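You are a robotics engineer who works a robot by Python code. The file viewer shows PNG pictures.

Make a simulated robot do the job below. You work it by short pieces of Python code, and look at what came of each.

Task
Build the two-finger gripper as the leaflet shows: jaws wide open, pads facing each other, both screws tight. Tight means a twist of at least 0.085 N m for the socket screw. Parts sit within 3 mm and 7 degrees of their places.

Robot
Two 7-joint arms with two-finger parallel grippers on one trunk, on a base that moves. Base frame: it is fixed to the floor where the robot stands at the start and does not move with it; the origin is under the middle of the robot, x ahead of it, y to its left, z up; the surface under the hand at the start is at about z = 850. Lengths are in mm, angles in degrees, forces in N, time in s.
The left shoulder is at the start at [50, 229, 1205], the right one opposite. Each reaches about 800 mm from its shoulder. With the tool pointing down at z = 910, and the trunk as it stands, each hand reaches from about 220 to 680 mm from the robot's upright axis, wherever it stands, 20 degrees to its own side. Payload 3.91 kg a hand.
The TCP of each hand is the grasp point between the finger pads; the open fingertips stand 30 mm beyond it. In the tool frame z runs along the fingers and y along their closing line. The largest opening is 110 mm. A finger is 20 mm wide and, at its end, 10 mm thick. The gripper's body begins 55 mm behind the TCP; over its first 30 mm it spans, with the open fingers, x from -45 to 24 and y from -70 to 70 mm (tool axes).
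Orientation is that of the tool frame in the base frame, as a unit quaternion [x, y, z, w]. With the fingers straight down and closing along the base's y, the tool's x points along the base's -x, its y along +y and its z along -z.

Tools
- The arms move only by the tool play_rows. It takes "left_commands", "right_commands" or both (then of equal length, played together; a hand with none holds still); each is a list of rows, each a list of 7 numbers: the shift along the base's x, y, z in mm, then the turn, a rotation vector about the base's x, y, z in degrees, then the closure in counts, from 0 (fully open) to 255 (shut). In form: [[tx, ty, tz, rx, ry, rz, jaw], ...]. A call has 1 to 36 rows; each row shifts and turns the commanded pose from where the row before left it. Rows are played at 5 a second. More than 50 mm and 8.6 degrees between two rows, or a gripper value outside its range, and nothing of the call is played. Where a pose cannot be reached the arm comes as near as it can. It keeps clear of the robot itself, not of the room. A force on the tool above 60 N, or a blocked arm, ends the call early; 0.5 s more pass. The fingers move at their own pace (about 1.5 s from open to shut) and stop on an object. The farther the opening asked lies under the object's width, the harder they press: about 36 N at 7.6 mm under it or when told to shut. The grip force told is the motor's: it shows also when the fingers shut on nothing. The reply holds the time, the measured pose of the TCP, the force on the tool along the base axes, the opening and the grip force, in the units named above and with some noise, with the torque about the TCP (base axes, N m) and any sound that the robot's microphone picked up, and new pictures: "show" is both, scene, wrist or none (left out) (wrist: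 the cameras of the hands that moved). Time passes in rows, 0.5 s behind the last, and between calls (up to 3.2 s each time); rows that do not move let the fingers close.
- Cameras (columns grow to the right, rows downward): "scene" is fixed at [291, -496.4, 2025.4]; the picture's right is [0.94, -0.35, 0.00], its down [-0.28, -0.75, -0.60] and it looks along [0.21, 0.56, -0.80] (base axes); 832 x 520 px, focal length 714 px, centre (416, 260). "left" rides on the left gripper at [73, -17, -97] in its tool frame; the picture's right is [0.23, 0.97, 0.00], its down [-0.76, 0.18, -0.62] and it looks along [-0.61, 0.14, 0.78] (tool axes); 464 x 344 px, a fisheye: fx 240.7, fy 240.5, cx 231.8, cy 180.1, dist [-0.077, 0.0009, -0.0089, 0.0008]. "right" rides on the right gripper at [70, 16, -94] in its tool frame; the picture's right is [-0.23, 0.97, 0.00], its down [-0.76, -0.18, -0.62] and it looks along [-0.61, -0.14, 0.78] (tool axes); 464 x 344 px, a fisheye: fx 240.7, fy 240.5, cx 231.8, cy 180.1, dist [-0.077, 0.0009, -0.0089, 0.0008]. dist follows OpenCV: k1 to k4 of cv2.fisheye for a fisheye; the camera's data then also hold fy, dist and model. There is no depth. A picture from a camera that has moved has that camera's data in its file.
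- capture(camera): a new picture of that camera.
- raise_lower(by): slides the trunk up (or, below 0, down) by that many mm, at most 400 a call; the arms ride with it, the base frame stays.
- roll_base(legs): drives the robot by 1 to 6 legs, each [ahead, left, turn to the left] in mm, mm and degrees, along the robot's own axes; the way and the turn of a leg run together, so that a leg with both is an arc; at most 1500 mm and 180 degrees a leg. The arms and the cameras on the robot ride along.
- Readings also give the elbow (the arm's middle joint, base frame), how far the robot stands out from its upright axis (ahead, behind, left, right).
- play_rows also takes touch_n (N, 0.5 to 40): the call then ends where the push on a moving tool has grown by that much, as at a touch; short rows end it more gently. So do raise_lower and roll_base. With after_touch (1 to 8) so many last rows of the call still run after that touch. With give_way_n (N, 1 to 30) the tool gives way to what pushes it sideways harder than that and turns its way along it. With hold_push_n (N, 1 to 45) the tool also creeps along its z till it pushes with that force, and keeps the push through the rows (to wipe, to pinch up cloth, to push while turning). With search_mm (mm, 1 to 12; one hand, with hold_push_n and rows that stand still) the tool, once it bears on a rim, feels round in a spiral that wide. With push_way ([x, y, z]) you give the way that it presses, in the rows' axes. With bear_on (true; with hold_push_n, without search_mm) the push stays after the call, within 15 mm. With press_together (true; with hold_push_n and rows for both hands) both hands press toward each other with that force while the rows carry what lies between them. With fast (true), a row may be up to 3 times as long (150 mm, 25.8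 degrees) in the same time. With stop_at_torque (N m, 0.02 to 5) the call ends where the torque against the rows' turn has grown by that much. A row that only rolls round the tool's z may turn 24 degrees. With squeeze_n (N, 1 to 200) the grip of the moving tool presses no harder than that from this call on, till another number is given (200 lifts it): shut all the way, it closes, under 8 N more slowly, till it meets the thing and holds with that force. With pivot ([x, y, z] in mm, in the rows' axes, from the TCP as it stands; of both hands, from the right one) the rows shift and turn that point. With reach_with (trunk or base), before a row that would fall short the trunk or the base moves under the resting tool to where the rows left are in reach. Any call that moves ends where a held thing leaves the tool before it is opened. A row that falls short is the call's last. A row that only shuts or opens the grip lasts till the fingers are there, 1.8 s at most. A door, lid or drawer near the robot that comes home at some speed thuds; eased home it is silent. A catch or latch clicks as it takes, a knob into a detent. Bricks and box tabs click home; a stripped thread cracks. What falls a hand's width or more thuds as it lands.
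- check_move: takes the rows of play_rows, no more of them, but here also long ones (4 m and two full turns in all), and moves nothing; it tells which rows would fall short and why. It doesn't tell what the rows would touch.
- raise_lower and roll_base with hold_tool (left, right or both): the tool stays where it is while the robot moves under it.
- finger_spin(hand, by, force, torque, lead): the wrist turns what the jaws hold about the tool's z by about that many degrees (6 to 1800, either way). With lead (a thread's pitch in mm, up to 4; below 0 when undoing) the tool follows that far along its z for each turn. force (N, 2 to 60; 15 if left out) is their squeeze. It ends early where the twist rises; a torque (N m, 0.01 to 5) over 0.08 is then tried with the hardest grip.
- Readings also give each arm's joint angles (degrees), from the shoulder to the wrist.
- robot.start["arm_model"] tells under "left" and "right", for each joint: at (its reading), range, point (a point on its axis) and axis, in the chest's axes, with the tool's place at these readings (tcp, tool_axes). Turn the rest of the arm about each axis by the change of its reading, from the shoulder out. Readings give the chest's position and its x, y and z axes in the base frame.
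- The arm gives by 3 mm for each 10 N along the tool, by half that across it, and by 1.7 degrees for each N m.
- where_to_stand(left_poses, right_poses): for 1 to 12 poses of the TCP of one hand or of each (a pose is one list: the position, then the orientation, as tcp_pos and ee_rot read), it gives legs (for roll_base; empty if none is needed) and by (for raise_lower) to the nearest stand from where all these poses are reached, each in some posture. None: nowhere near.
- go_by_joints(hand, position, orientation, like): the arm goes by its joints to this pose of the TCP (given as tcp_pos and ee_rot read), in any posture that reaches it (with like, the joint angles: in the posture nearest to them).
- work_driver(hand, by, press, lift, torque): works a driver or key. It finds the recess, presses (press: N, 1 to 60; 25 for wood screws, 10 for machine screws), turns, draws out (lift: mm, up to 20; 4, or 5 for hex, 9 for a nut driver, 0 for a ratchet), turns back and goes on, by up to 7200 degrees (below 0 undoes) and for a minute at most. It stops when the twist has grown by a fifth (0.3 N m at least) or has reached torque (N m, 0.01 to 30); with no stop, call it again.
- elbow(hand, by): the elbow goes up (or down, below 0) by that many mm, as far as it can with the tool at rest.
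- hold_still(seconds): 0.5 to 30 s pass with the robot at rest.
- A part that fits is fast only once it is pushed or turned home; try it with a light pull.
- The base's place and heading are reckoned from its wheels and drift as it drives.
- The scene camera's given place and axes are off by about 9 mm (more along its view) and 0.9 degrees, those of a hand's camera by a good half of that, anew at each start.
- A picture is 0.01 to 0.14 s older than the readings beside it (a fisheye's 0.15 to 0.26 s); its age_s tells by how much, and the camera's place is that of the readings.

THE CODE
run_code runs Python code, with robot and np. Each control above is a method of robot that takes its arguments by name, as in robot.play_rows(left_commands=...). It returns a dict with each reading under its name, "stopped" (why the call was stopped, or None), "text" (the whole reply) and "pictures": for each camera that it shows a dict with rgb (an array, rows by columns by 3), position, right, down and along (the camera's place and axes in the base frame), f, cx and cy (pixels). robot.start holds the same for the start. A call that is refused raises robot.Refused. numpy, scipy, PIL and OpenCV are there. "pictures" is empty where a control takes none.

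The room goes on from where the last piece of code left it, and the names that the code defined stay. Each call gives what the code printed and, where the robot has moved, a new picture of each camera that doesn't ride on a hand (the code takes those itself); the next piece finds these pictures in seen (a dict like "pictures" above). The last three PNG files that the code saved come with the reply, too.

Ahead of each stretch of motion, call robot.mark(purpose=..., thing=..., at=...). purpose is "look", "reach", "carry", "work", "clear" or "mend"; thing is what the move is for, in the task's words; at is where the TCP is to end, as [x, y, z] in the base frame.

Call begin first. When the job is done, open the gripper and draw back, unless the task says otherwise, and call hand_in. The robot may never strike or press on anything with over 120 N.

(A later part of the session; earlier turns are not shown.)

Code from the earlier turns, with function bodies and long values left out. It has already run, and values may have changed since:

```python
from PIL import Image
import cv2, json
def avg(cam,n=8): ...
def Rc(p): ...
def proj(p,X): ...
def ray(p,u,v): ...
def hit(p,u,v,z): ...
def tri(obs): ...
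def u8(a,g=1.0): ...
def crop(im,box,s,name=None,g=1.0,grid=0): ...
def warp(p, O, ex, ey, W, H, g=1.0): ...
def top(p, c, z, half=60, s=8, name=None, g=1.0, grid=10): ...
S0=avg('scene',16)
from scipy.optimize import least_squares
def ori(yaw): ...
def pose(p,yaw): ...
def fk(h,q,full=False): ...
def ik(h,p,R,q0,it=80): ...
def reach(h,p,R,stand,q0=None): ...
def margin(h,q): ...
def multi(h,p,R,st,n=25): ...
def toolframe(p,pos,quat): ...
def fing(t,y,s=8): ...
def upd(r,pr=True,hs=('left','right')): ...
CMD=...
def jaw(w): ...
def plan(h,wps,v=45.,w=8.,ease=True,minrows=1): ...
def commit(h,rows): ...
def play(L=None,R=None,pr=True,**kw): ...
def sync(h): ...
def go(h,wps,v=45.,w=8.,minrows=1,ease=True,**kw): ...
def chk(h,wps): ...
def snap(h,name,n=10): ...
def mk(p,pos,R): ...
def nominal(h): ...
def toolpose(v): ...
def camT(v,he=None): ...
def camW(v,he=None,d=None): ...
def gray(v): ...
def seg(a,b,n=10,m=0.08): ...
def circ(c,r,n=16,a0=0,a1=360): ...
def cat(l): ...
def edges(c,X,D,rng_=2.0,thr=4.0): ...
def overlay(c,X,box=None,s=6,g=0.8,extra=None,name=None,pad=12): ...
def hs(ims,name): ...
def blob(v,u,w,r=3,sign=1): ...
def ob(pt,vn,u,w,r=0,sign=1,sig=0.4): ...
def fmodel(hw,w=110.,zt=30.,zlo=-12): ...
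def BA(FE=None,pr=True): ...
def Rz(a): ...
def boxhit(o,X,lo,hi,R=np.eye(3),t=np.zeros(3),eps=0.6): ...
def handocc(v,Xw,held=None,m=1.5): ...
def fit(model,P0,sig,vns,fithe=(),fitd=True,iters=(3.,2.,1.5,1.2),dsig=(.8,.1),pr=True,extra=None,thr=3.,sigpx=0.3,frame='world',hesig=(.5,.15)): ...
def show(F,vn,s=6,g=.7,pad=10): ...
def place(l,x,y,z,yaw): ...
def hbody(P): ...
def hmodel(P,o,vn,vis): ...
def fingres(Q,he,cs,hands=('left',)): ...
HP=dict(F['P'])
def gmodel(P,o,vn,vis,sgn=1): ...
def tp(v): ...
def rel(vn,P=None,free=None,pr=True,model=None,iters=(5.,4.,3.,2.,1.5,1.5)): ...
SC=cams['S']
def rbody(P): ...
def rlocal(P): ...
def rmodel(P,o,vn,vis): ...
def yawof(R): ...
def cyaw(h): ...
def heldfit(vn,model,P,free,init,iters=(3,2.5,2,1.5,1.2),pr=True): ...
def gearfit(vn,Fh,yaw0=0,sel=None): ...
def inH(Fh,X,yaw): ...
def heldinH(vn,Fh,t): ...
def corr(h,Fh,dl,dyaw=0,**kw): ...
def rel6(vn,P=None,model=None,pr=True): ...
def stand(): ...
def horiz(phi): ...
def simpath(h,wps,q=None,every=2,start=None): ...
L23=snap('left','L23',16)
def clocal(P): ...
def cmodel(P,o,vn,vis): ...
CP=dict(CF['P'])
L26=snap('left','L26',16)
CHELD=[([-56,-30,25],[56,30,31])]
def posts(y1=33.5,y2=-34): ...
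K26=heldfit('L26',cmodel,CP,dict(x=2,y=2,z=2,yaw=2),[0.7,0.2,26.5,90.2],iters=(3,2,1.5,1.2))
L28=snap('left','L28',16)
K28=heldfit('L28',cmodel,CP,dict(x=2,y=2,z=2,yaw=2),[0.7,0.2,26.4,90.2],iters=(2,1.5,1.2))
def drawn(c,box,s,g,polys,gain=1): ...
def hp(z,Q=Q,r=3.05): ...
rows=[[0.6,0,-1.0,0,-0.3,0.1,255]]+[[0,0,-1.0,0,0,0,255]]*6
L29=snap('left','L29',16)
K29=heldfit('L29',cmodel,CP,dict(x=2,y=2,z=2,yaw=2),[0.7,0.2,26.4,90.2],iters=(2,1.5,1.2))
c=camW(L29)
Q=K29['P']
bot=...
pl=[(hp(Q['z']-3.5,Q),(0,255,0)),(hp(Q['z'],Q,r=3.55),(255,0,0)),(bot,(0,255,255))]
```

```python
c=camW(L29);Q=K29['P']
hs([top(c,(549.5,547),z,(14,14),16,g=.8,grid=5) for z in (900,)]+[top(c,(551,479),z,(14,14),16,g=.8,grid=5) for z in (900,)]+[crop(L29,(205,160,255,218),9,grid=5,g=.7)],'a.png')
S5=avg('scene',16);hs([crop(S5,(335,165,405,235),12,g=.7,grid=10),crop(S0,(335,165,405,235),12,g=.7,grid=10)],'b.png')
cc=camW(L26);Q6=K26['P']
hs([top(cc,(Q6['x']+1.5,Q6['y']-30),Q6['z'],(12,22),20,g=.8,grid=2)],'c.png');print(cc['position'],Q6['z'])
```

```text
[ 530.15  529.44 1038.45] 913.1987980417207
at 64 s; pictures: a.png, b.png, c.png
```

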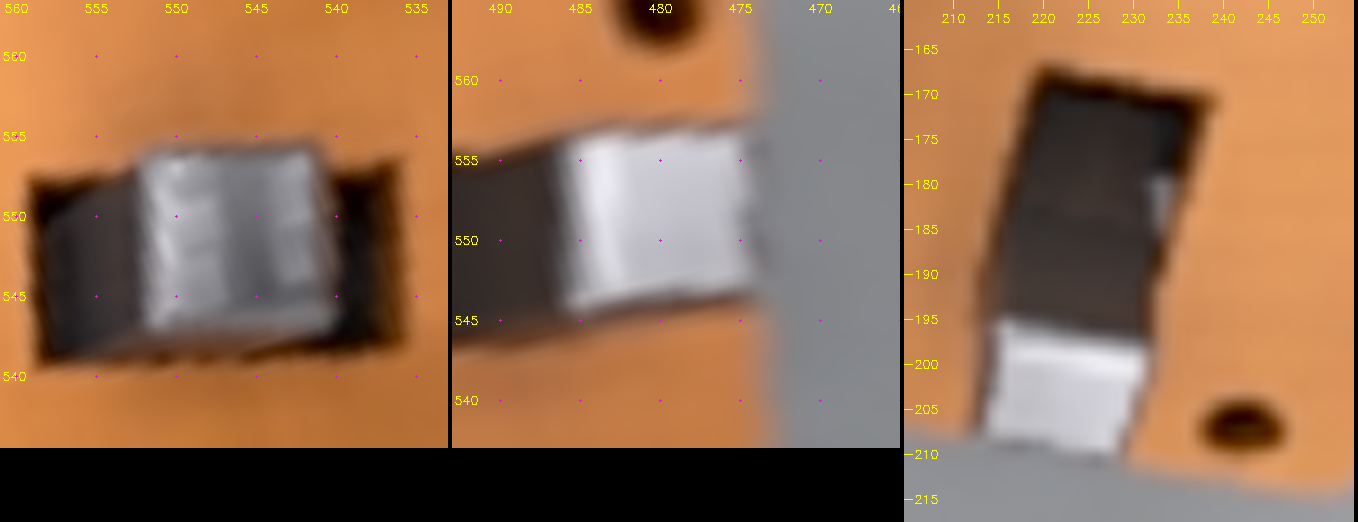

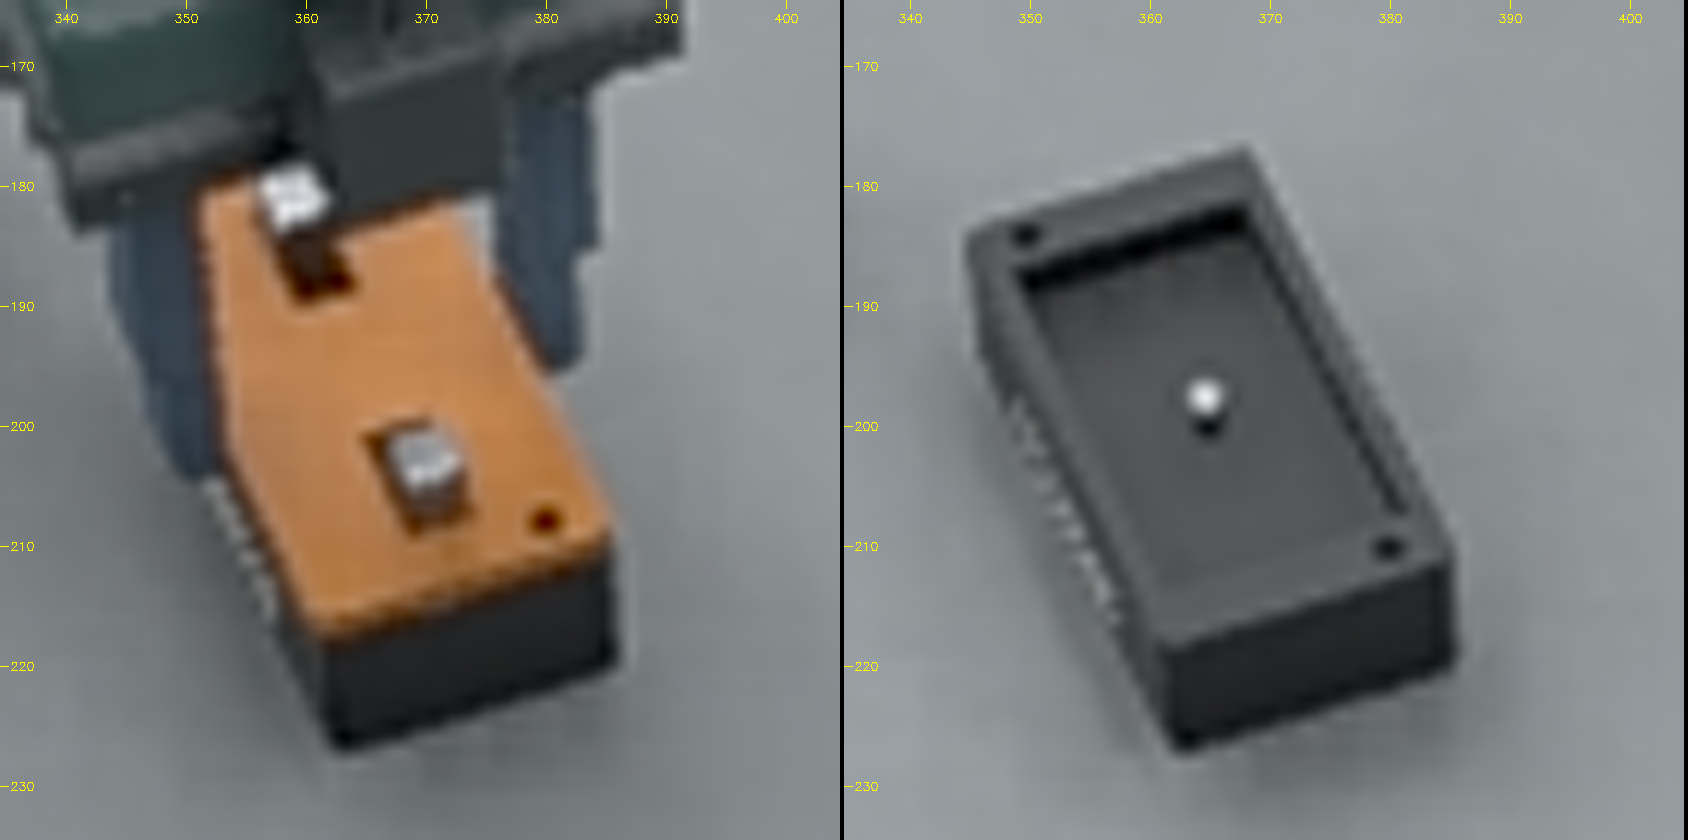

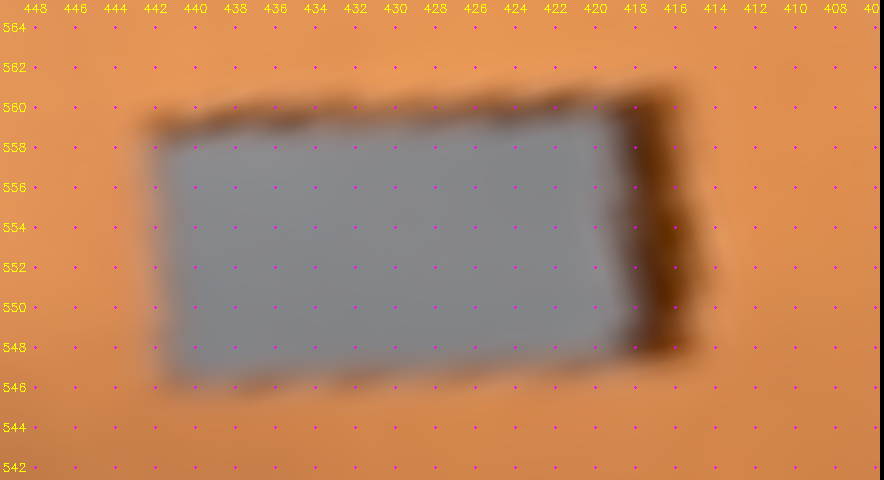

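```python
rows=[[0,0,-0.8,0,0,0,255]]*6
r=play(L=rows,touch_n=8)
L30=snap('left','L30',16);L30['held']=CHELD
K30=heldfit('L30',cmodel,CP,dict(x=2,y=2,z=2,yaw=2),[0.7,0.2,26.4,90.2],iters=(2,1.5,1.2))
c=camW(L30);Q=K30['P']
bot=place([seg([-28,54,0],[28,54,0],20,0),seg([-28,54,0],[-28,54,31],10,0),seg([28,54,0],[28,54,31],10,0)],Q['x'],Q['y'],Q['z']-35,Q['yaw'])[0]
pl=[(hp(Q['z']-4,Q),(0,255,0)),(hp(Q['z'],Q,r=3.55),(255,0,0)),(bot,(0,255,255))]
hs([drawn(c,(200,42,310,85),10,.6,pl,1.5),drawn(c,(230,195,255,218),16,.6,pl,2)],'a.png')
hs([top(c,(549.5,547),Q['z']+15,(14,14),16,g=.8,grid=5),top(c,(551,479),Q['z']+15,(14,14),16,g=.8,grid=5),drawn(c,(213,55,237,77),20,.6,pl,4)],'b.png')
S6=avg('scene',16);print(blob(S6,380,207.9,2,-1),blob(S5,380,207.9,2,-1),blob(S0,380,210,2,-1))
```

```text
t 66.0 stopped: stopped in row 6 (left hand): the force on the tool changed by as much as was asked; the commanded pose now lies on the row's line, as far along as the tool got
  left [549.8, 514.1, 913.1] rpy [  0.2   0.5 -87.6] F [-0.4, -0.2, 1.2] M [0.01, 0.06, -0.01] w 55.5 24.0 q [ 59.  84. -78. 122.  76. -76. -28.]
  > left joints allow a turn about the tool's z of: [140.0, -200.0]
  > stopped in row 6 (left hand): the force on the tool changed by as much as was asked; the commanded pose now lies on the row's line, as far along as the tool got
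L30 cam in cmd frame [ 72.52 -17.18 -96.44] in read frame [ 72.52 -17.18 -96.44] cmd [549.8 514.1 913.1]
{'x': '550.52±0.04', 'y': '513.95±0.05', 'z': '885.72±0.10', 'yaw': '2.46±0.05'}
  L30 130 med 0.22 rms 0.39 None
in tool [ 0.89  0.15 26.25 90.2 ]
(np.float64(379.9409572793114), np.float64(207.83265980896397)) (np.float64(379.9830059896922), np.float64(207.8952500348238)) (np.float64(379.9149760068756), np.float64(210.24763769188527))
at 66 s; pictures: scene, a.png, b.png
```

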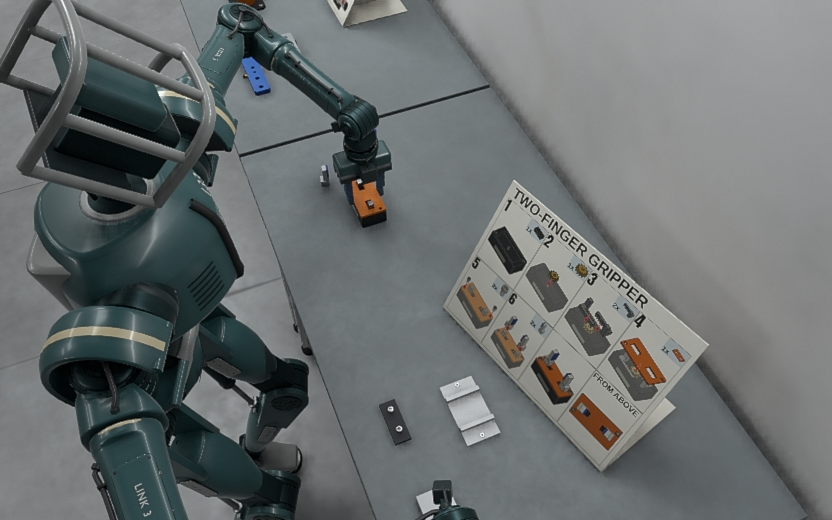

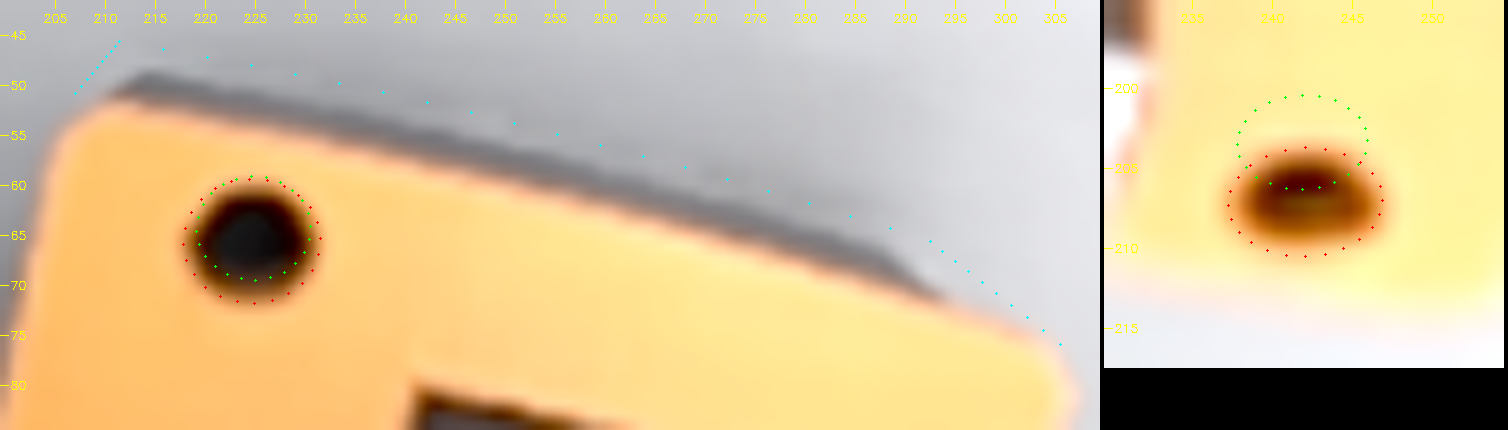

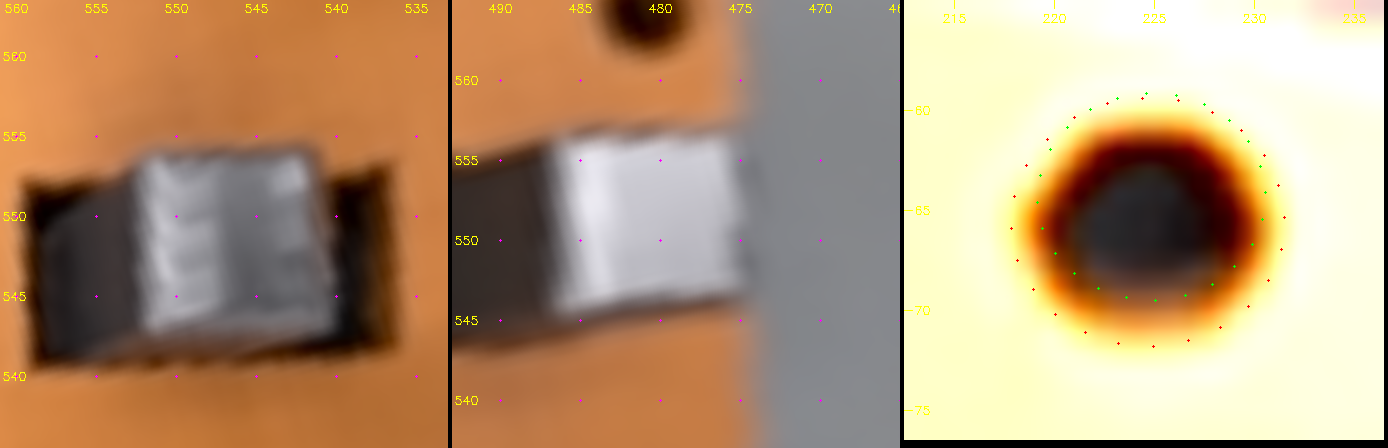

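```python
import matplotlib;matplotlib.use('Agg')
def asS(S): 
    q=dict(SC);q['rgb']=S['rgb'];q.pop('spl',None);return q
Q0=dict(HP);Q0.update(x=551,y=513,z=880.3)
X,D,ok=None,None,None
def fitS(S,model,P,free,iters=(2,1.5,1.2)):
    c=asS(S);keys=list(free);P=dict(P)
    for rg in iters:
        out=model(P,c['position'],'L0',True);m,n,ok=edges(c,out[0],out[1],rg,3)
        if len(out)>2: ok&=out[2]
        def f(x):
            Q=dict(P);Q.update(zip(keys,x));return ((proj(c,model(Q,None,None,False)[0])-m)*n).sum(1)[ok]
        s=least_squares(f,[P[k] for k in keys],loss='soft_l1',f_scale=.2);P.update(zip(keys,s.x))
    return P
HS=fitS(S0,hmodel,Q0,['x','y','yaw']);print({k:round(HS[k],2) for k in('x','y','z','yaw')})
def face(S,which='end',s=10):
    R=Rz(HS['yaw']);o=np.array([HS['x'],HS['y'],HS['z']])
    if which=='end': return warp(asS(S),o+R@[-38,-54,22],R@[1/s,0,0],[0,0,-1/s],76*s,65*s,.7)
for S,nm in((S0,'S0'),(S6,'S6')):
    f=face(S).astype(float)[:,200:560].mean(1);print(nm);print(np.c_[22-np.arange(0,650,10)/10,f[::10]][8:30].round(0).T.astype(int));print(np.c_[22-np.arange(0,650,10)/10,f[::10]][46:60].round(0).T.astype(int))
hs([face(S0),face(S6)],'a.png')
```

```text
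Traceback (most recent call last):
  File "code58", line 2, in <module>
    import matplotlib;matplotlib.use('Agg')
    ^^^^^^^^^^^^^^^^^
ModuleNotFoundError: No module named 'matplotlib'
at 66 s; pictures: none, as the robot has not moved
```

```python
def asS(S): 
    q=dict(SC);q['rgb']=S['rgb'];q.pop('spl',None);return q
Q0=dict(HP);Q0.update(x=551,y=513,z=880.3)
def fitS(S,model,P,free,iters=(2,1.5,1.2)):
    c=asS(S);keys=list(free);P=dict(P)
    for rg in iters:
        out=model(P,c['position'],'L0',True);m,n,ok=edges(c,out[0],out[1],rg,3)
        if len(out)>2: ok&=out[2]
        def f(x):
            Q=dict(P);Q.update(zip(keys,x));return ((proj(c,model(Q,None,None,False)[0])-m)*n).sum(1)[ok]
        s=least_squares(f,[P[k] for k in keys],loss='soft_l1',f_scale=.2);P.update(zip(keys,s.x))
    return P
HS=fitS(S0,hmodel,Q0,['x','y','yaw']);print({k:round(HS[k],2) for k in('x','y','z','yaw')})
def face(S,s=10):
    R=Rz(HS['yaw']);o=np.array([HS['x'],HS['y'],HS['z']])
    return warp(asS(S),o+R@[-38,-54,22],R@[1/s,0,0],[0,0,-1/s],76*s,65*s,.7)
for S,nm in((S0,'S0'),(S6,'S6')):
    f=face(S).astype(float)[:,200:560].mean(1);print(nm);print(np.c_[22-np.arange(0,650,10)/10,f[::10]][8:30].round(0).T.astype(int));print(np.c_[22-np.arange(0,650,10)/10,f[::10]][46:60].round(0).T.astype(int))
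hs([face(S0),face(S6)],'a.png')
```

```text
{'x': np.float64(550.93), 'y': np.float64(511.93), 'z': 880.3, 'yaw': np.float64(2.57)}
S0
[[14 13 12 11 10  9  8  7  6  5  4  3  2  1  0 -1 -2 -3 -4 -5 -6 -7]
 [90 91 90 88 85 83 82 83 86 90 94 95 92 83 70 56 44 36 34 34 35 36]
 [92 93 92 90 87 85 84 85 88 92 95 97 93 85 72 57 46 38 36 36 37 38]
 [93 94 94 92 89 87 86 87 90 93 97 98 95 86 73 59 47 40 38 38 39 40]]
[[-24 -25 -26 -27 -28 -29 -30 -31 -32 -33 -34 -35 -36 -37]
 [ 24  21  21  24  32  46  62  78  90  98 101 101 101 101]
 [ 27  24  24  27  36  49  66  82  94 102 105 106 105 105]
 [ 29  26  26  29  38  51  67  83  96 103 107 107 107 107]]
S6
[[ 14  13  12  11  10   9   8   7   6   5   4   3   2   1   0  -1  -2  -3  -4  -5  -6  -7]
 [159 162 165 167 167 161 152 139 126 115 104  91  77  63  52  45  41  38  37  37  36  36]
 [103 107 112 116 116 113 104  94  83  75  67  59  49  39  33  31  31  33  35  36  37  37]
 [ 56  60  65  70  73  70  62  52  44  38  35  31  25  20  18  21  26  30  34  37  38  39]]
[[-24 -25 -26 -27 -28 -29 -30 -31 -32 -33 -34 -35 -36 -37]
 [ 25  22  19  19  23  33  47  62  77  88  95  97  98  97]
 [ 27  24  22  22  27  36  50  66  81  92  99 101 102 102]
 [ 29  26  24  24  28  38  51  67  82  93 100 103 103 103]]
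at 66 s; pictures: a.png
```

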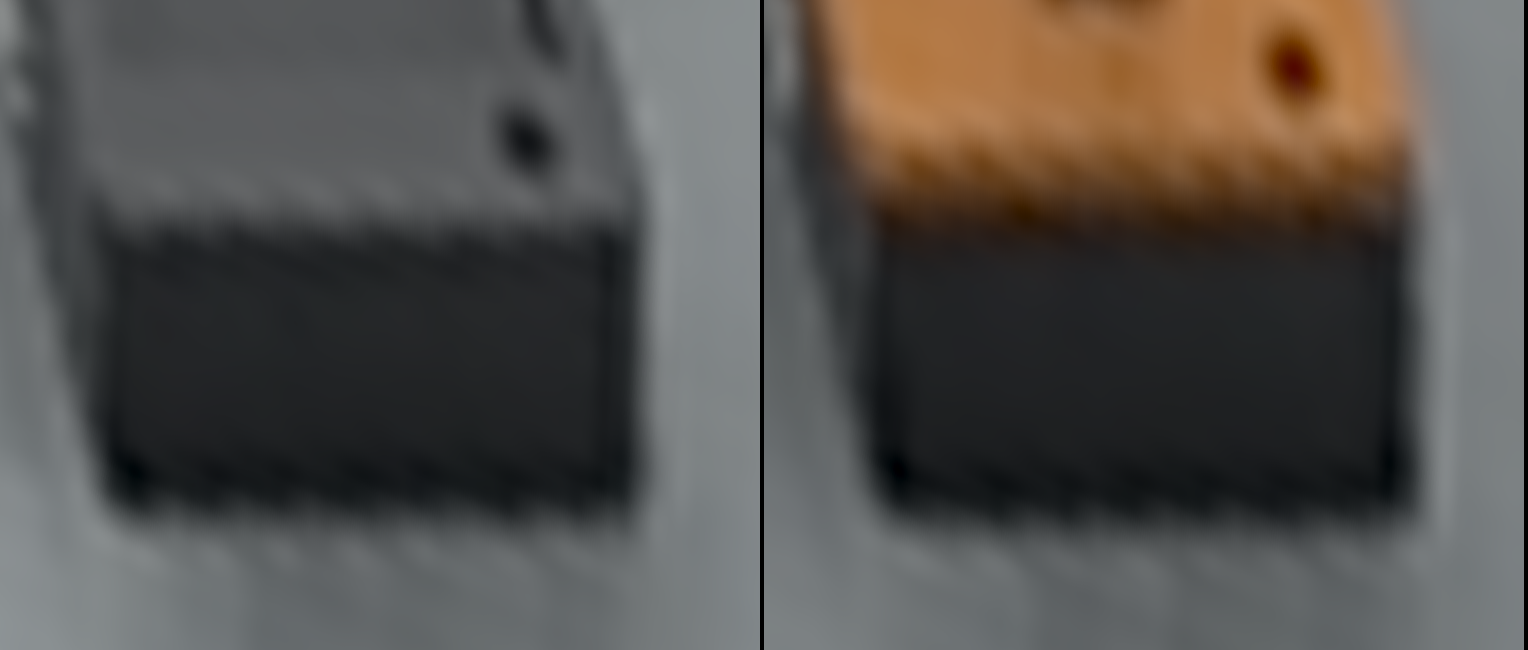

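```python
robot.mark(purpose='mend',thing='cover',at=[549.5,512.5,911])
play(L=[[-0.1,-0.4,0.8,0,0,0.15,255],[-0.25,-1.1,0.2,0,0,0.15,255]],pr=False)
rows=[[0,0,-0.9,0,0,0,255]]*6
r=play(L=rows,touch_n=5)
def covercheck(nm):
    v=snap('left',nm,16);v['held']=CHELD
    K=heldfit(nm,cmodel,CP,dict(x=2,y=2,z=2,yaw=2),[0.8,0.2,26.3,90.2],iters=(2,1.5,1.2))
    c=camW(v);Q=K['P']
    bot=place([seg([-28,54,0],[28,54,0],20,0),seg([-28,54,0],[-28,54,31],10,0),seg([28,54,0],[28,54,31],10,0)],Q['x'],Q['y'],Q['z']-35,Q['yaw'])[0]
    pl=[(hp(Q['z']-4,Q),(0,255,0)),(hp(Q['z'],Q,r=3.55),(255,0,0)),(bot,(0,255,255))]
    hs([drawn(c,(200,42,310,85),10,.6,pl,1.5),drawn(c,(230,195,255,218),16,.6,pl,2)],'a.png')
    hs([top(c,(549.5,547),Q['z']+15,(14,14),16,g=.8,grid=5),top(c,(551,479),Q['z']+15,(14,14),16,g=.8,grid=5),drawn(c,(213,55,237,77),20,.6,pl,4)],'b.png')
    S=avg('scene',16);print(blob(S,380,208.5,2,-1));hs([face(S6),face(S)],'c.png');return K,S
K31,S7=covercheck('L31')
```

```text
t 67.9 stopped: stopped in row 4 (left hand): the force on the tool changed by as much as was asked; the commanded pose now lies on the row's line, as far along as the tool got
  left [551.5, 510.7, 912.7] rpy [  0.1   0.6 -87.4] F [-0.4, 0.3, 1.0] M [0.0, 0.03, 0.0] w 55.5 24.0 q [ 58.  84. -78. 122.  76. -76. -28.]
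  > left joints allow a turn about the tool's z of: [140.0, -200.0]
  > stopped in row 4 (left hand): the force on the tool changed by as much as was asked; the commanded pose now lies on the row's line, as far along as the tool got
L31 cam in cmd frame [ 73.98 -18.76 -96.31] in read frame [ 73.98 -18.76 -96.31] cmd [551.5 510.7 912.7]
{'x': '551.13±0.04', 'y': '511.94±0.05', 'z': '885.81±0.10', 'yaw': '2.93±0.05'}
  L31 132 med 0.30 rms 0.41 None
in tool [ 1.03  0.09 25.85 90.13]
(np.float64(380.71233774747617), np.float64(208.44696473056248))
at 68 s; pictures: scene, a.png, b.png, c.png
```

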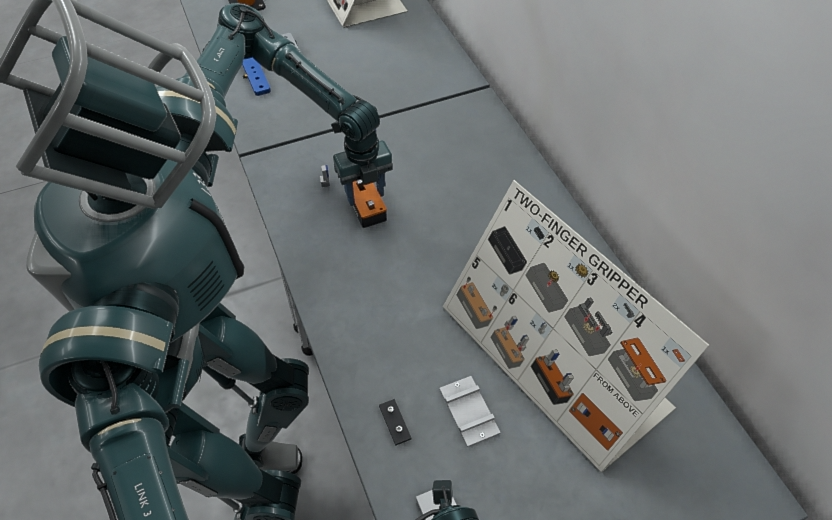

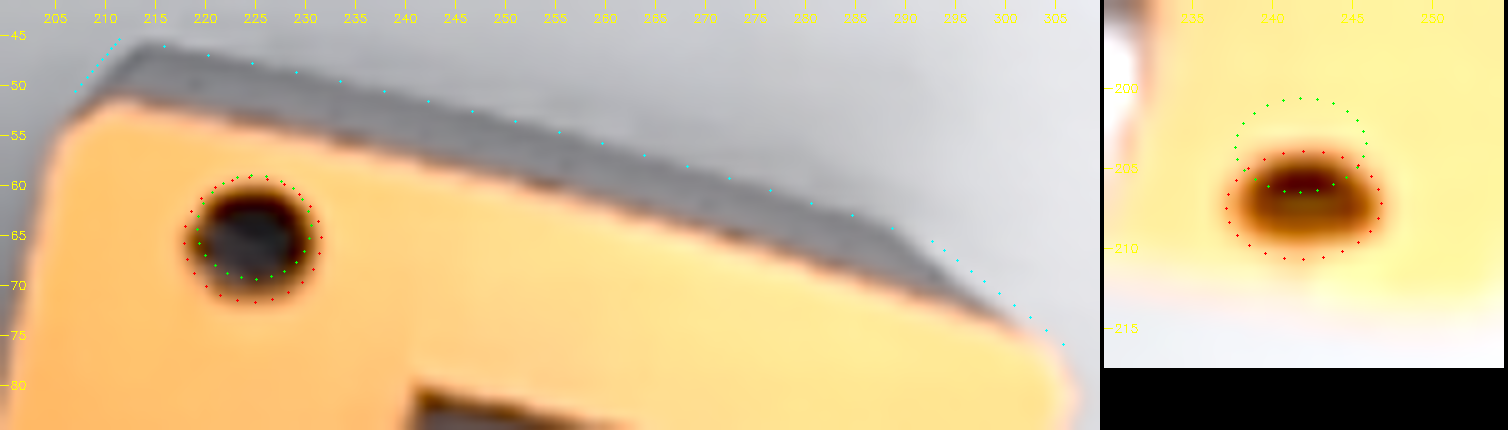

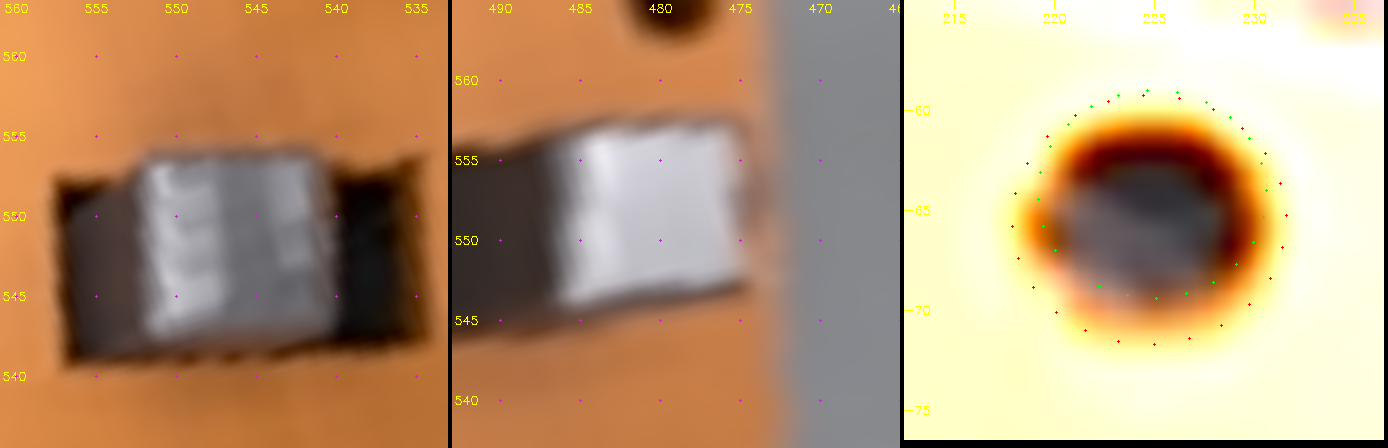

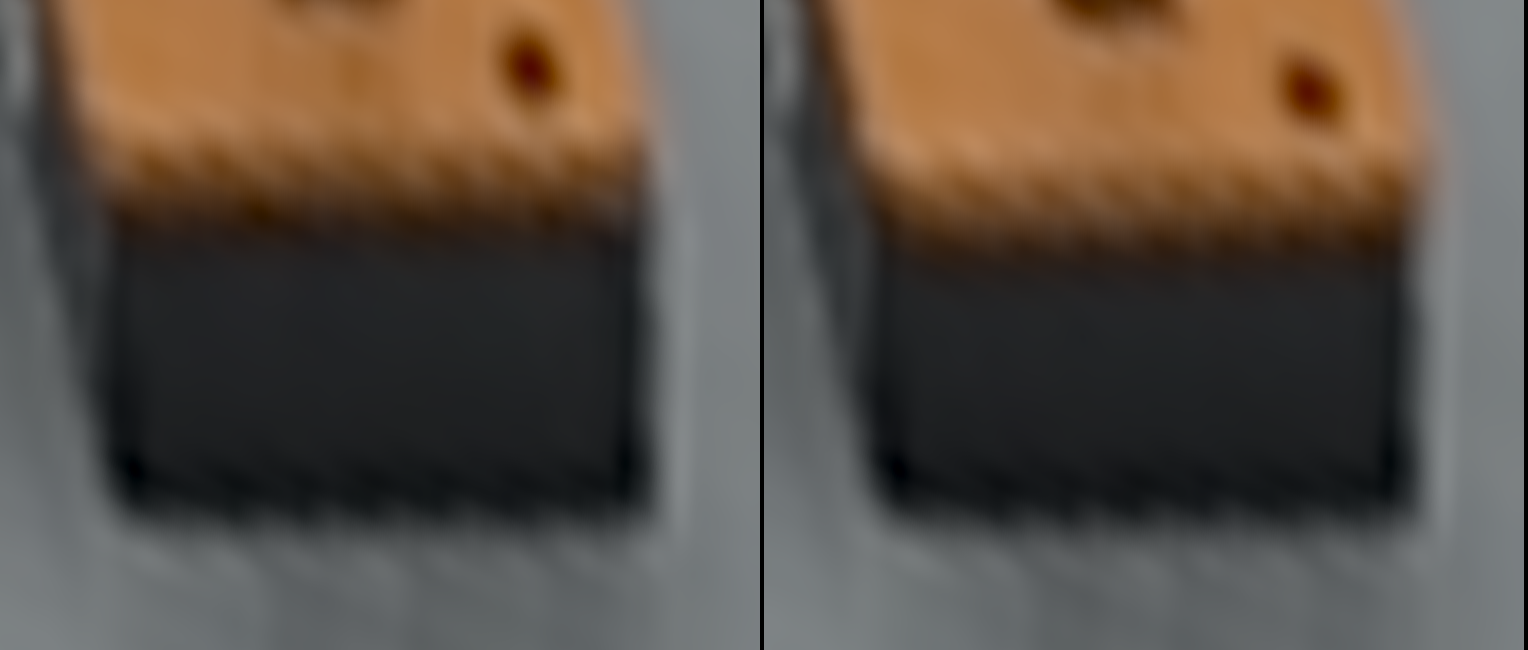

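```python
robot.mark(purpose='work',thing='cover',at=[550.5,511,905])
play(L=[[0,0,0,0,0,0,jaw(65)]],pr=False)
r=play(L=[[-0.4,0,-3,0,-0.3,-0.1,jaw(65)],[-0.3,0,-4,0,0,0,jaw(65)]],touch_n=6)
if not r['stopped']:
    play(L=[[0,0,0,0,0,0,255]],squeeze_n=15)
v=snap('left','L32',16)
K32=heldfit('L32',cmodel,CP,dict(x=2,y=2,z=2,yaw=2),[0.8,0.2,19,90.2],iters=(5,4,3,2,1.5,1.2))
c=camW(v);Q=K32['P']
bot=place([seg([-28,54,0],[28,54,0],20,0),seg([-28,54,0],[-28,54,31],10,0),seg([28,54,0],[28,54,31],10,0)],Q['x'],Q['y'],Q['z']-36,Q['yaw'])[0]
pl=[(hp(Q['z']-5,Q),(0,255,0)),(hp(Q['z'],Q,r=3.55),(255,0,0)),(bot,(0,255,255))]
hs([drawn(c,(165,35,325,230),6,.7,pl,1.2)],'a.png')
S8=avg('scene',16);print(blob(S8,380,208.5,2,-1));hs([face(S7),face(S8)],'c.png')
```

```text
t 69.3 stopped: None
  left [549.1, 511.9, 905.9] rpy [  0.1   0.6 -87.4] F [0.6, -0.5, 0.4] M [0.01, -0.02, 0.0] w 65.6 0.0 q [ 58.  84. -78. 122.  76. -75. -28.]
  > left joints allow a turn about the tool's z of: [140.0, -200.0]
t 70.3 stopped: None
  left [549.1, 512.0, 905.5] rpy [  0.5   0.3 -87.2] F [0.0, 0.8, 0.7] M [-0.01, 0.04, 0.01] w 56.2 14.2 q [ 58.  84. -79. 122.  75. -74. -28.]
  > left joints allow a turn about the tool's z of: [140.0, -200.0]
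L32 cam in cmd frame [ 74.17 -19.37 -96.23] in read frame [ 72.48 -17.23 -96.76] cmd [550.8 510.7 905.7]
{'x': '550.14±0.04', 'y': '511.58±0.06', 'z': '884.63±0.12', 'yaw': '2.88±0.05'}
  L32 115 med 0.28 rms 0.35 None
in tool [ 0.63  0.16 20.03 90.15]
(np.float64(380.2134814033564), np.float64(208.8446815770698))
at 70 s; pictures: scene, a.png, c.png
```

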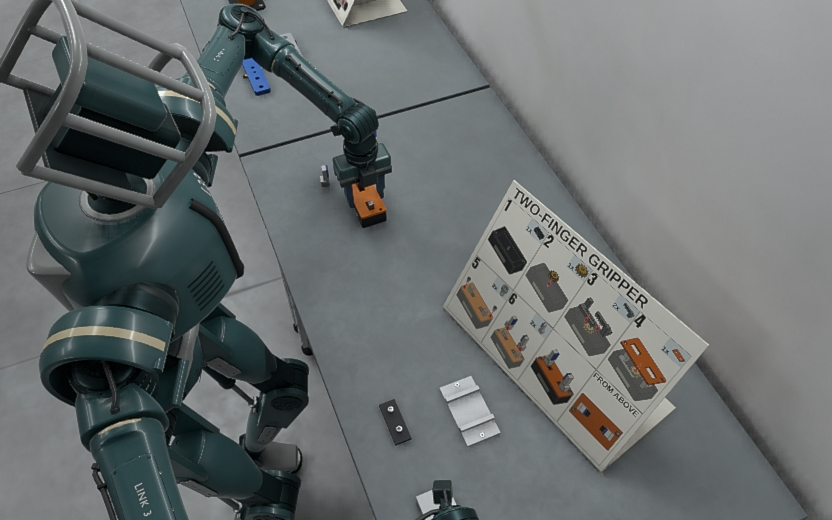

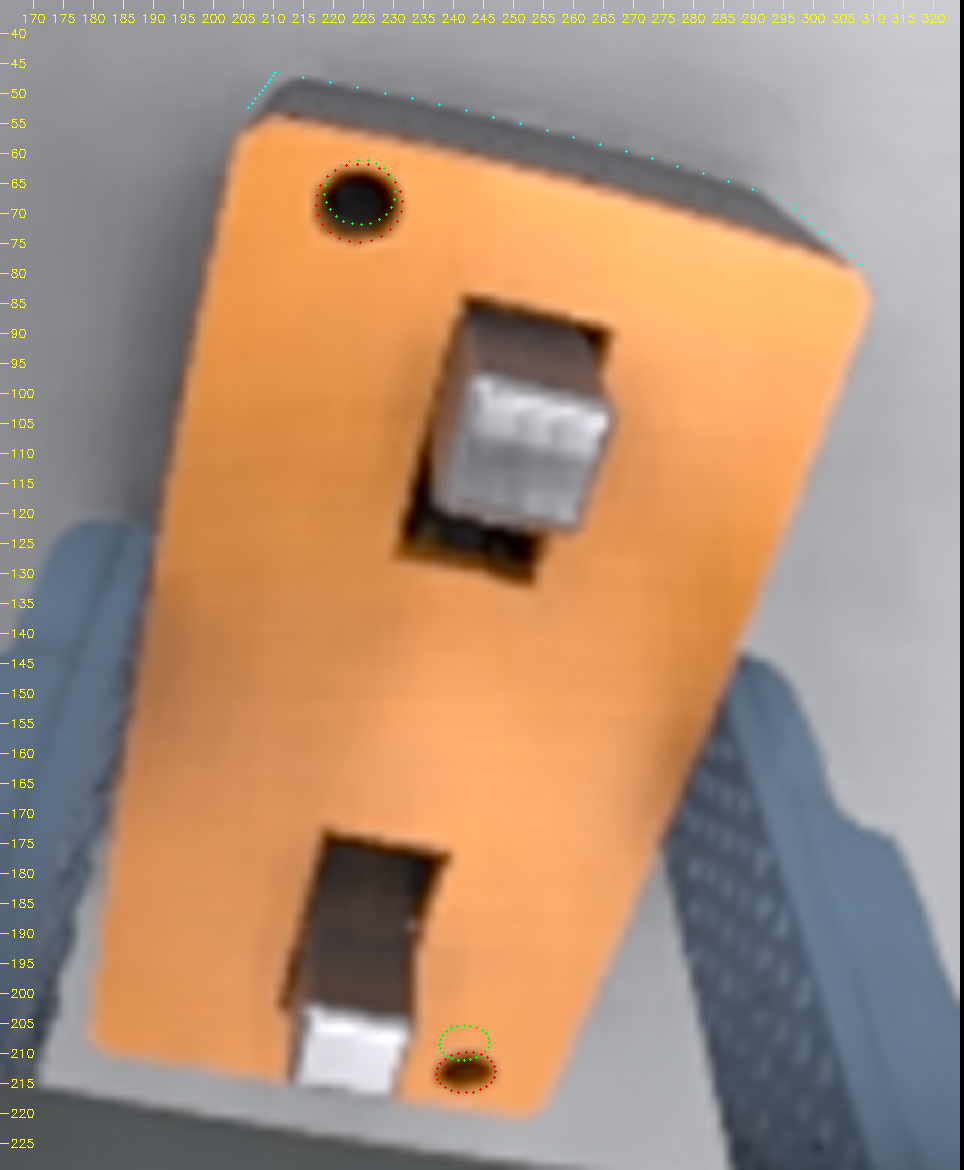

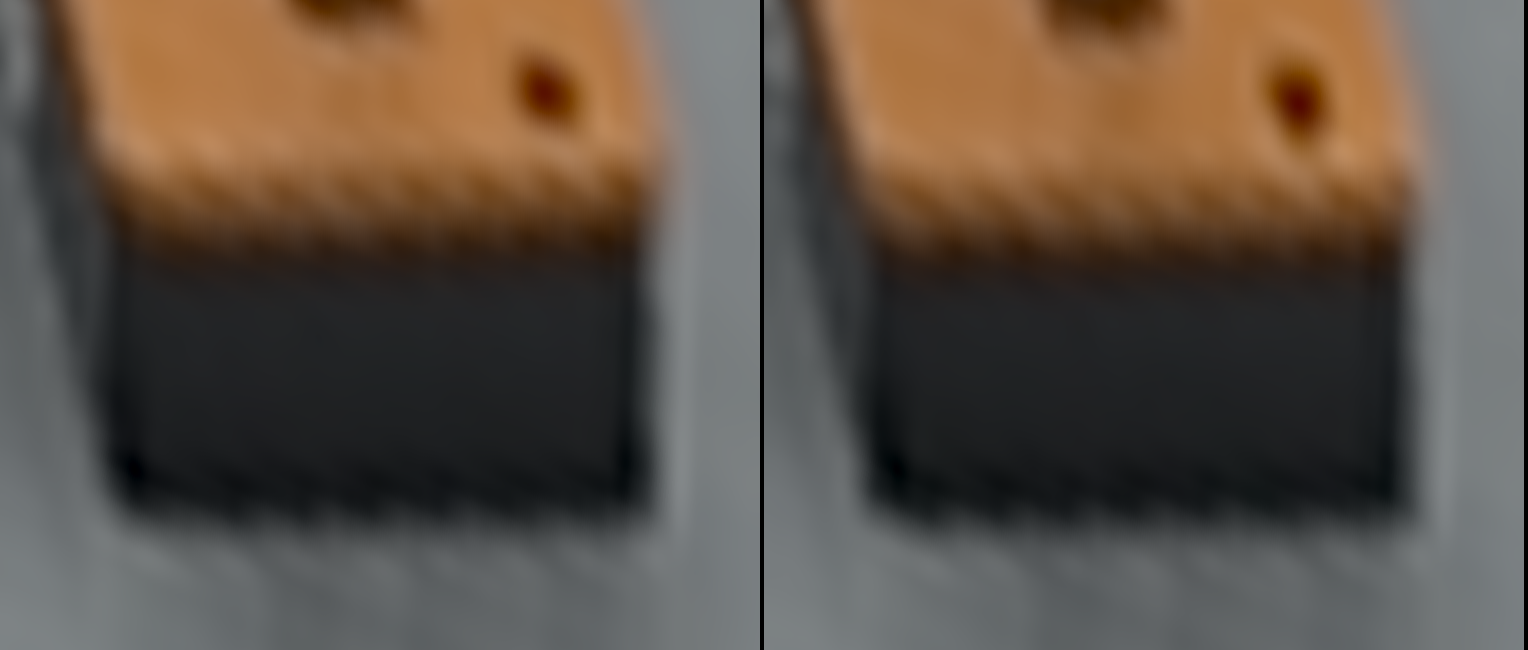

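```python
COV=np.array([550.0,511.7,884.8]);CY=2.85
robot.mark(purpose='clear',thing='cover',at=[549,512,945])
play(L=[[0,0,0,0,0,0,jaw(66)]],pr=False)
p=CMD['left']['p']
robot.mark(purpose='reach',thing='screw',at=[445.2,36.6,888])
wps=[(p+[0,0,38],None,jaw(66)),((530,430,960),-72,jaw(55)),((455,90,945),-10,jaw(24)),((445.2,36.6,905),-4,jaw(22))]
print(chk('left',wps))
go('left',wps,v=42)
L33=snap('left','L33',16)
hs([crop(L33,(140,80,300,200),8,grid=10,g=.7)],'a.png')
```

```text
every row is in reach
t 74.3 stopped: None
  left [444.0, 37.5, 904.4] rpy [ 0.1  0.  -3.9] F [0.0, 0.5, 0.0] M [-0.04, 0.06, 0.03] w 23.3 0.0 q [ 63.  -6. -80.  79.  61. -96.  96.]
  > left joints allow a turn about the tool's z of: [270.0, -100.0]
L33 cam in cmd frame [ 73.15 -16.24 -96.4 ] in read frame [ 71.92 -16.73 -97.03] cmd [445.2  36.6 905. ]
at 74 s; pictures: scene, a.png
```

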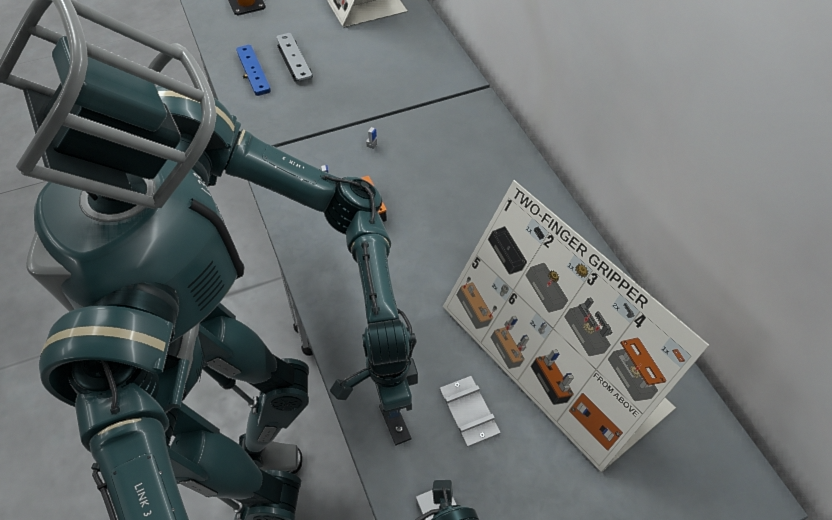

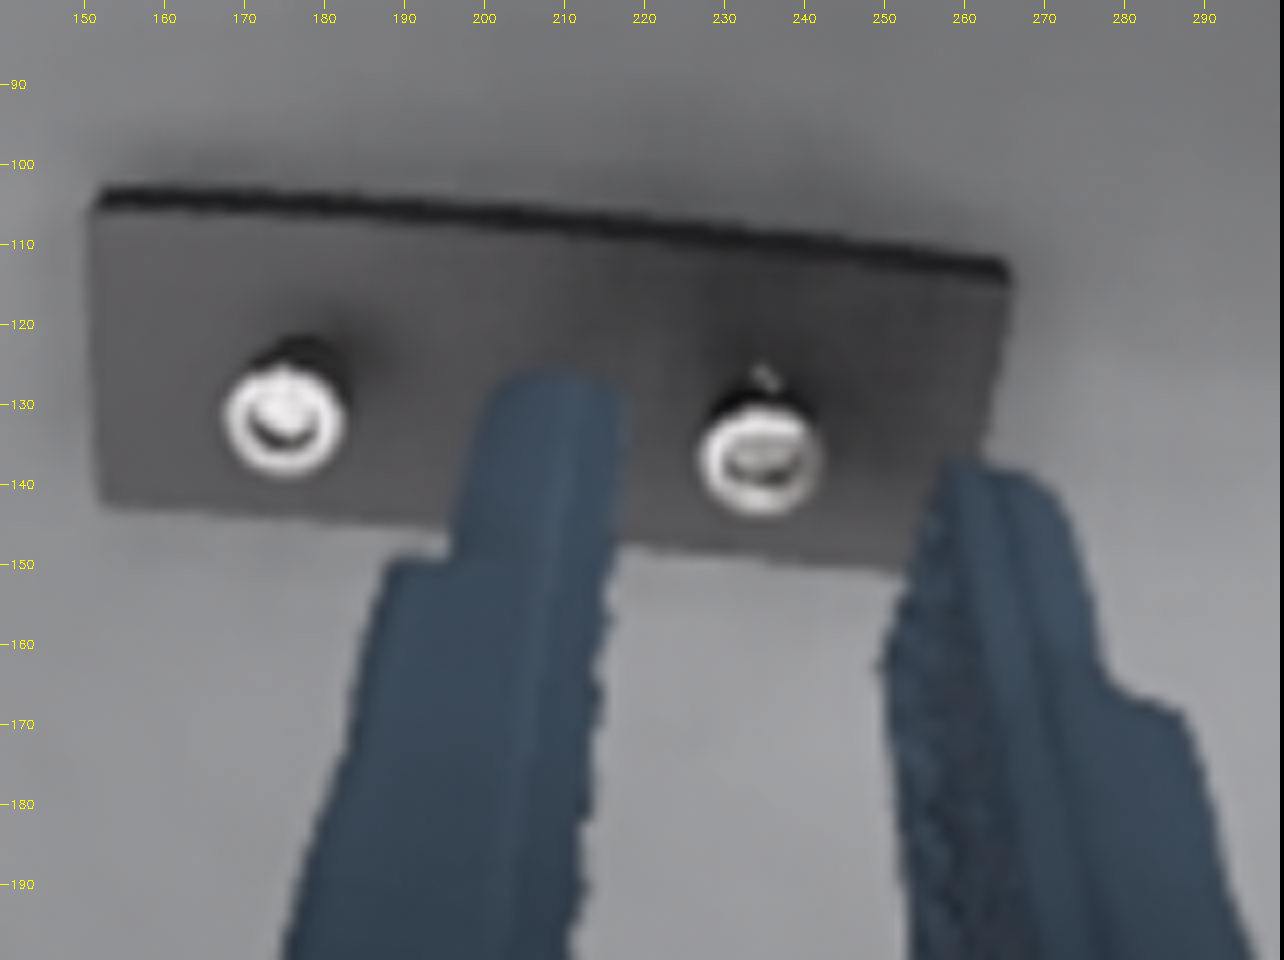

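```python
def smodel(P,o,vn,vis):
    l=[circ([0,s*P['d']/2,P['hz']],P['r'],24) for s in(-1,1)]
    for s in(-1,1): l+=[seg([s*P['b'],-P['a'],P['t']],[s*P['b'],P['a'],P['t']],14),seg([-P['b'],s*P['a'],P['t']],[P['b'],s*P['a'],P['t']],8),seg([s*P['b'],-P['a'],0],[s*P['b'],P['a'],0],14),seg([-P['b'],s*P['a'],0],[P['b'],s*P['a'],0],8)]
    X,D=place(l,P['x'],P['y'],P['z'],P['yaw'])
    if not vis: return X,D
    return X,D,~boxhit(o,X,[-P['b'],-P['a'],0],[P['b'],P['a'],P['t']],Rz(P['yaw']),np.array([P['x'],P['y'],P['z']]),.3)
print(tri([(camW(L33),234.6,136.5),(camW(L23),92.8,43.7)]),tri([(camW(L33),175,131.7),(camW(L23),89.5,86.5)]))
SF=fit(smodel,dict(x=446,y=16.6,z=849.5,yaw=2.5,d=40,r=5,hz=13,t=4.5,a=40,b=15),dict(x=3,y=3,z=2,yaw=2,d=.05,r=.5,hz=2,t=2,a=2,b=2),['L33','L23','L2'],iters=(4,3,2,1.5,1.2),thr=5)
hs([show(SF,'L33',7),show(SF,'L23',7)],'a.png')
```

```text
(array([444.51,  37.19, 865.91]), [np.float64(1.0841830691792467), np.float64(1.0841830691792673)]) (array([446.62,  -1.84, 865.91]), [np.float64(1.1899423370013007), np.float64(1.1899423370013316)])
{'x': '446.07±0.47', 'y': '17.87±0.49', 'z': '851.94±0.60', 'yaw': '2.52±0.10', 'd': '39.99±0.05', 'r': '4.76±0.03', 'hz': '11.51±0.16', 't': '0.18±0.16', 'a': '41.67±0.12', 'b': '16.52±0.06'}
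  L33 96 med 0.19 rms 0.52 [-1.23 -0.94  0.45 -0.01  0.04 -0.08]
  L23 106 med 0.16 rms 0.25 [ 1.1   1.73 -0.91  0.01 -0.11 -0.01]
  L2 114 med 0.25 rms 0.38 [ 0.13 -0.88  0.07  0.06 -0.03  0.03]
at 74 s; pictures: a.png
```

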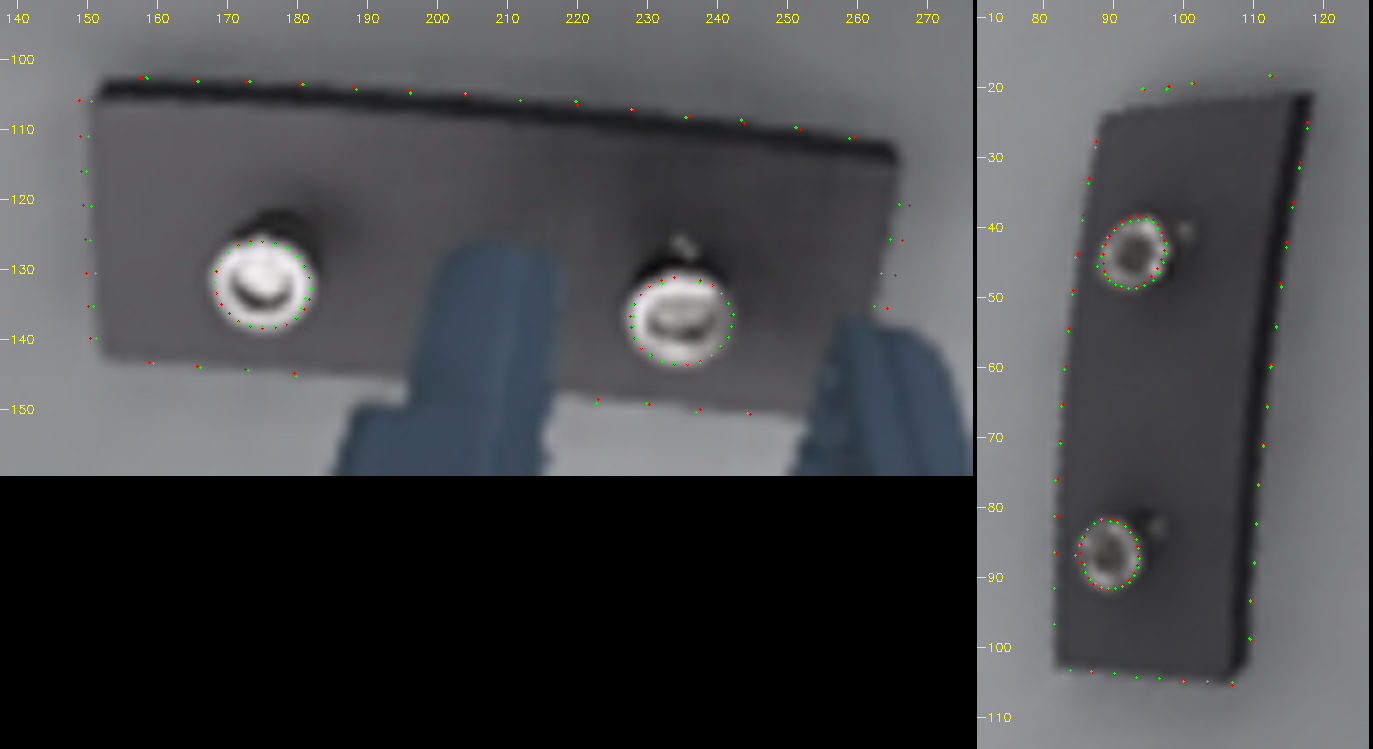

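```python
SF=fit(smodel,dict(x=446,y=17.8,z=849.5,yaw=2.5,d=40,r=4.8,hz=14,t=5,a=40,b=15),dict(x=3,y=3,z=2,yaw=2,d=.05,r=.5,hz=2,t=.5,a=.5,b=.5),['L33','L23','L2'],iters=(1.5,1.5,1.2,1.2),thr=5)
hs([show(SF,'L33',7),show(SF,'L23',7)],'a.png')
SP=dict(SF['P']);L33['d']=SF['ds']['L33'];T,R=tp(L33)
s1=np.array([SP['x'],SP['y'],SP['z']+SP['hz']])+Rz(SP['yaw'])@[0,20,0];print(s1,T,R.T@(s1-T))
```

```text
{'x': '445.81±0.48', 'y': '17.88±0.50', 'z': '849.25±0.65', 'yaw': '2.47±0.10', 'd': '39.99±0.05', 'r': '4.72±0.05', 'hz': '14.25±0.18', 't': '6.12±0.15', 'a': '40.09±0.13', 'b': '14.89±0.05'}
  L33 70 med 0.28 rms 0.55 [-0.88  0.68  0.13  0.02  0.03 -0.05]
  L23 91 med 0.17 rms 0.43 [ 1.01 -0.   -0.27  0.04 -0.07  0.03]
  L2 114 med 0.19 rms 0.34 [-0.11 -0.68  0.18 -0.06 -0.03  0.  ]
[444.95  37.86 863.5 ] [445.23  39.   904.15] [ 0.35 -1.21 40.65]
at 74 s; pictures: a.png
```

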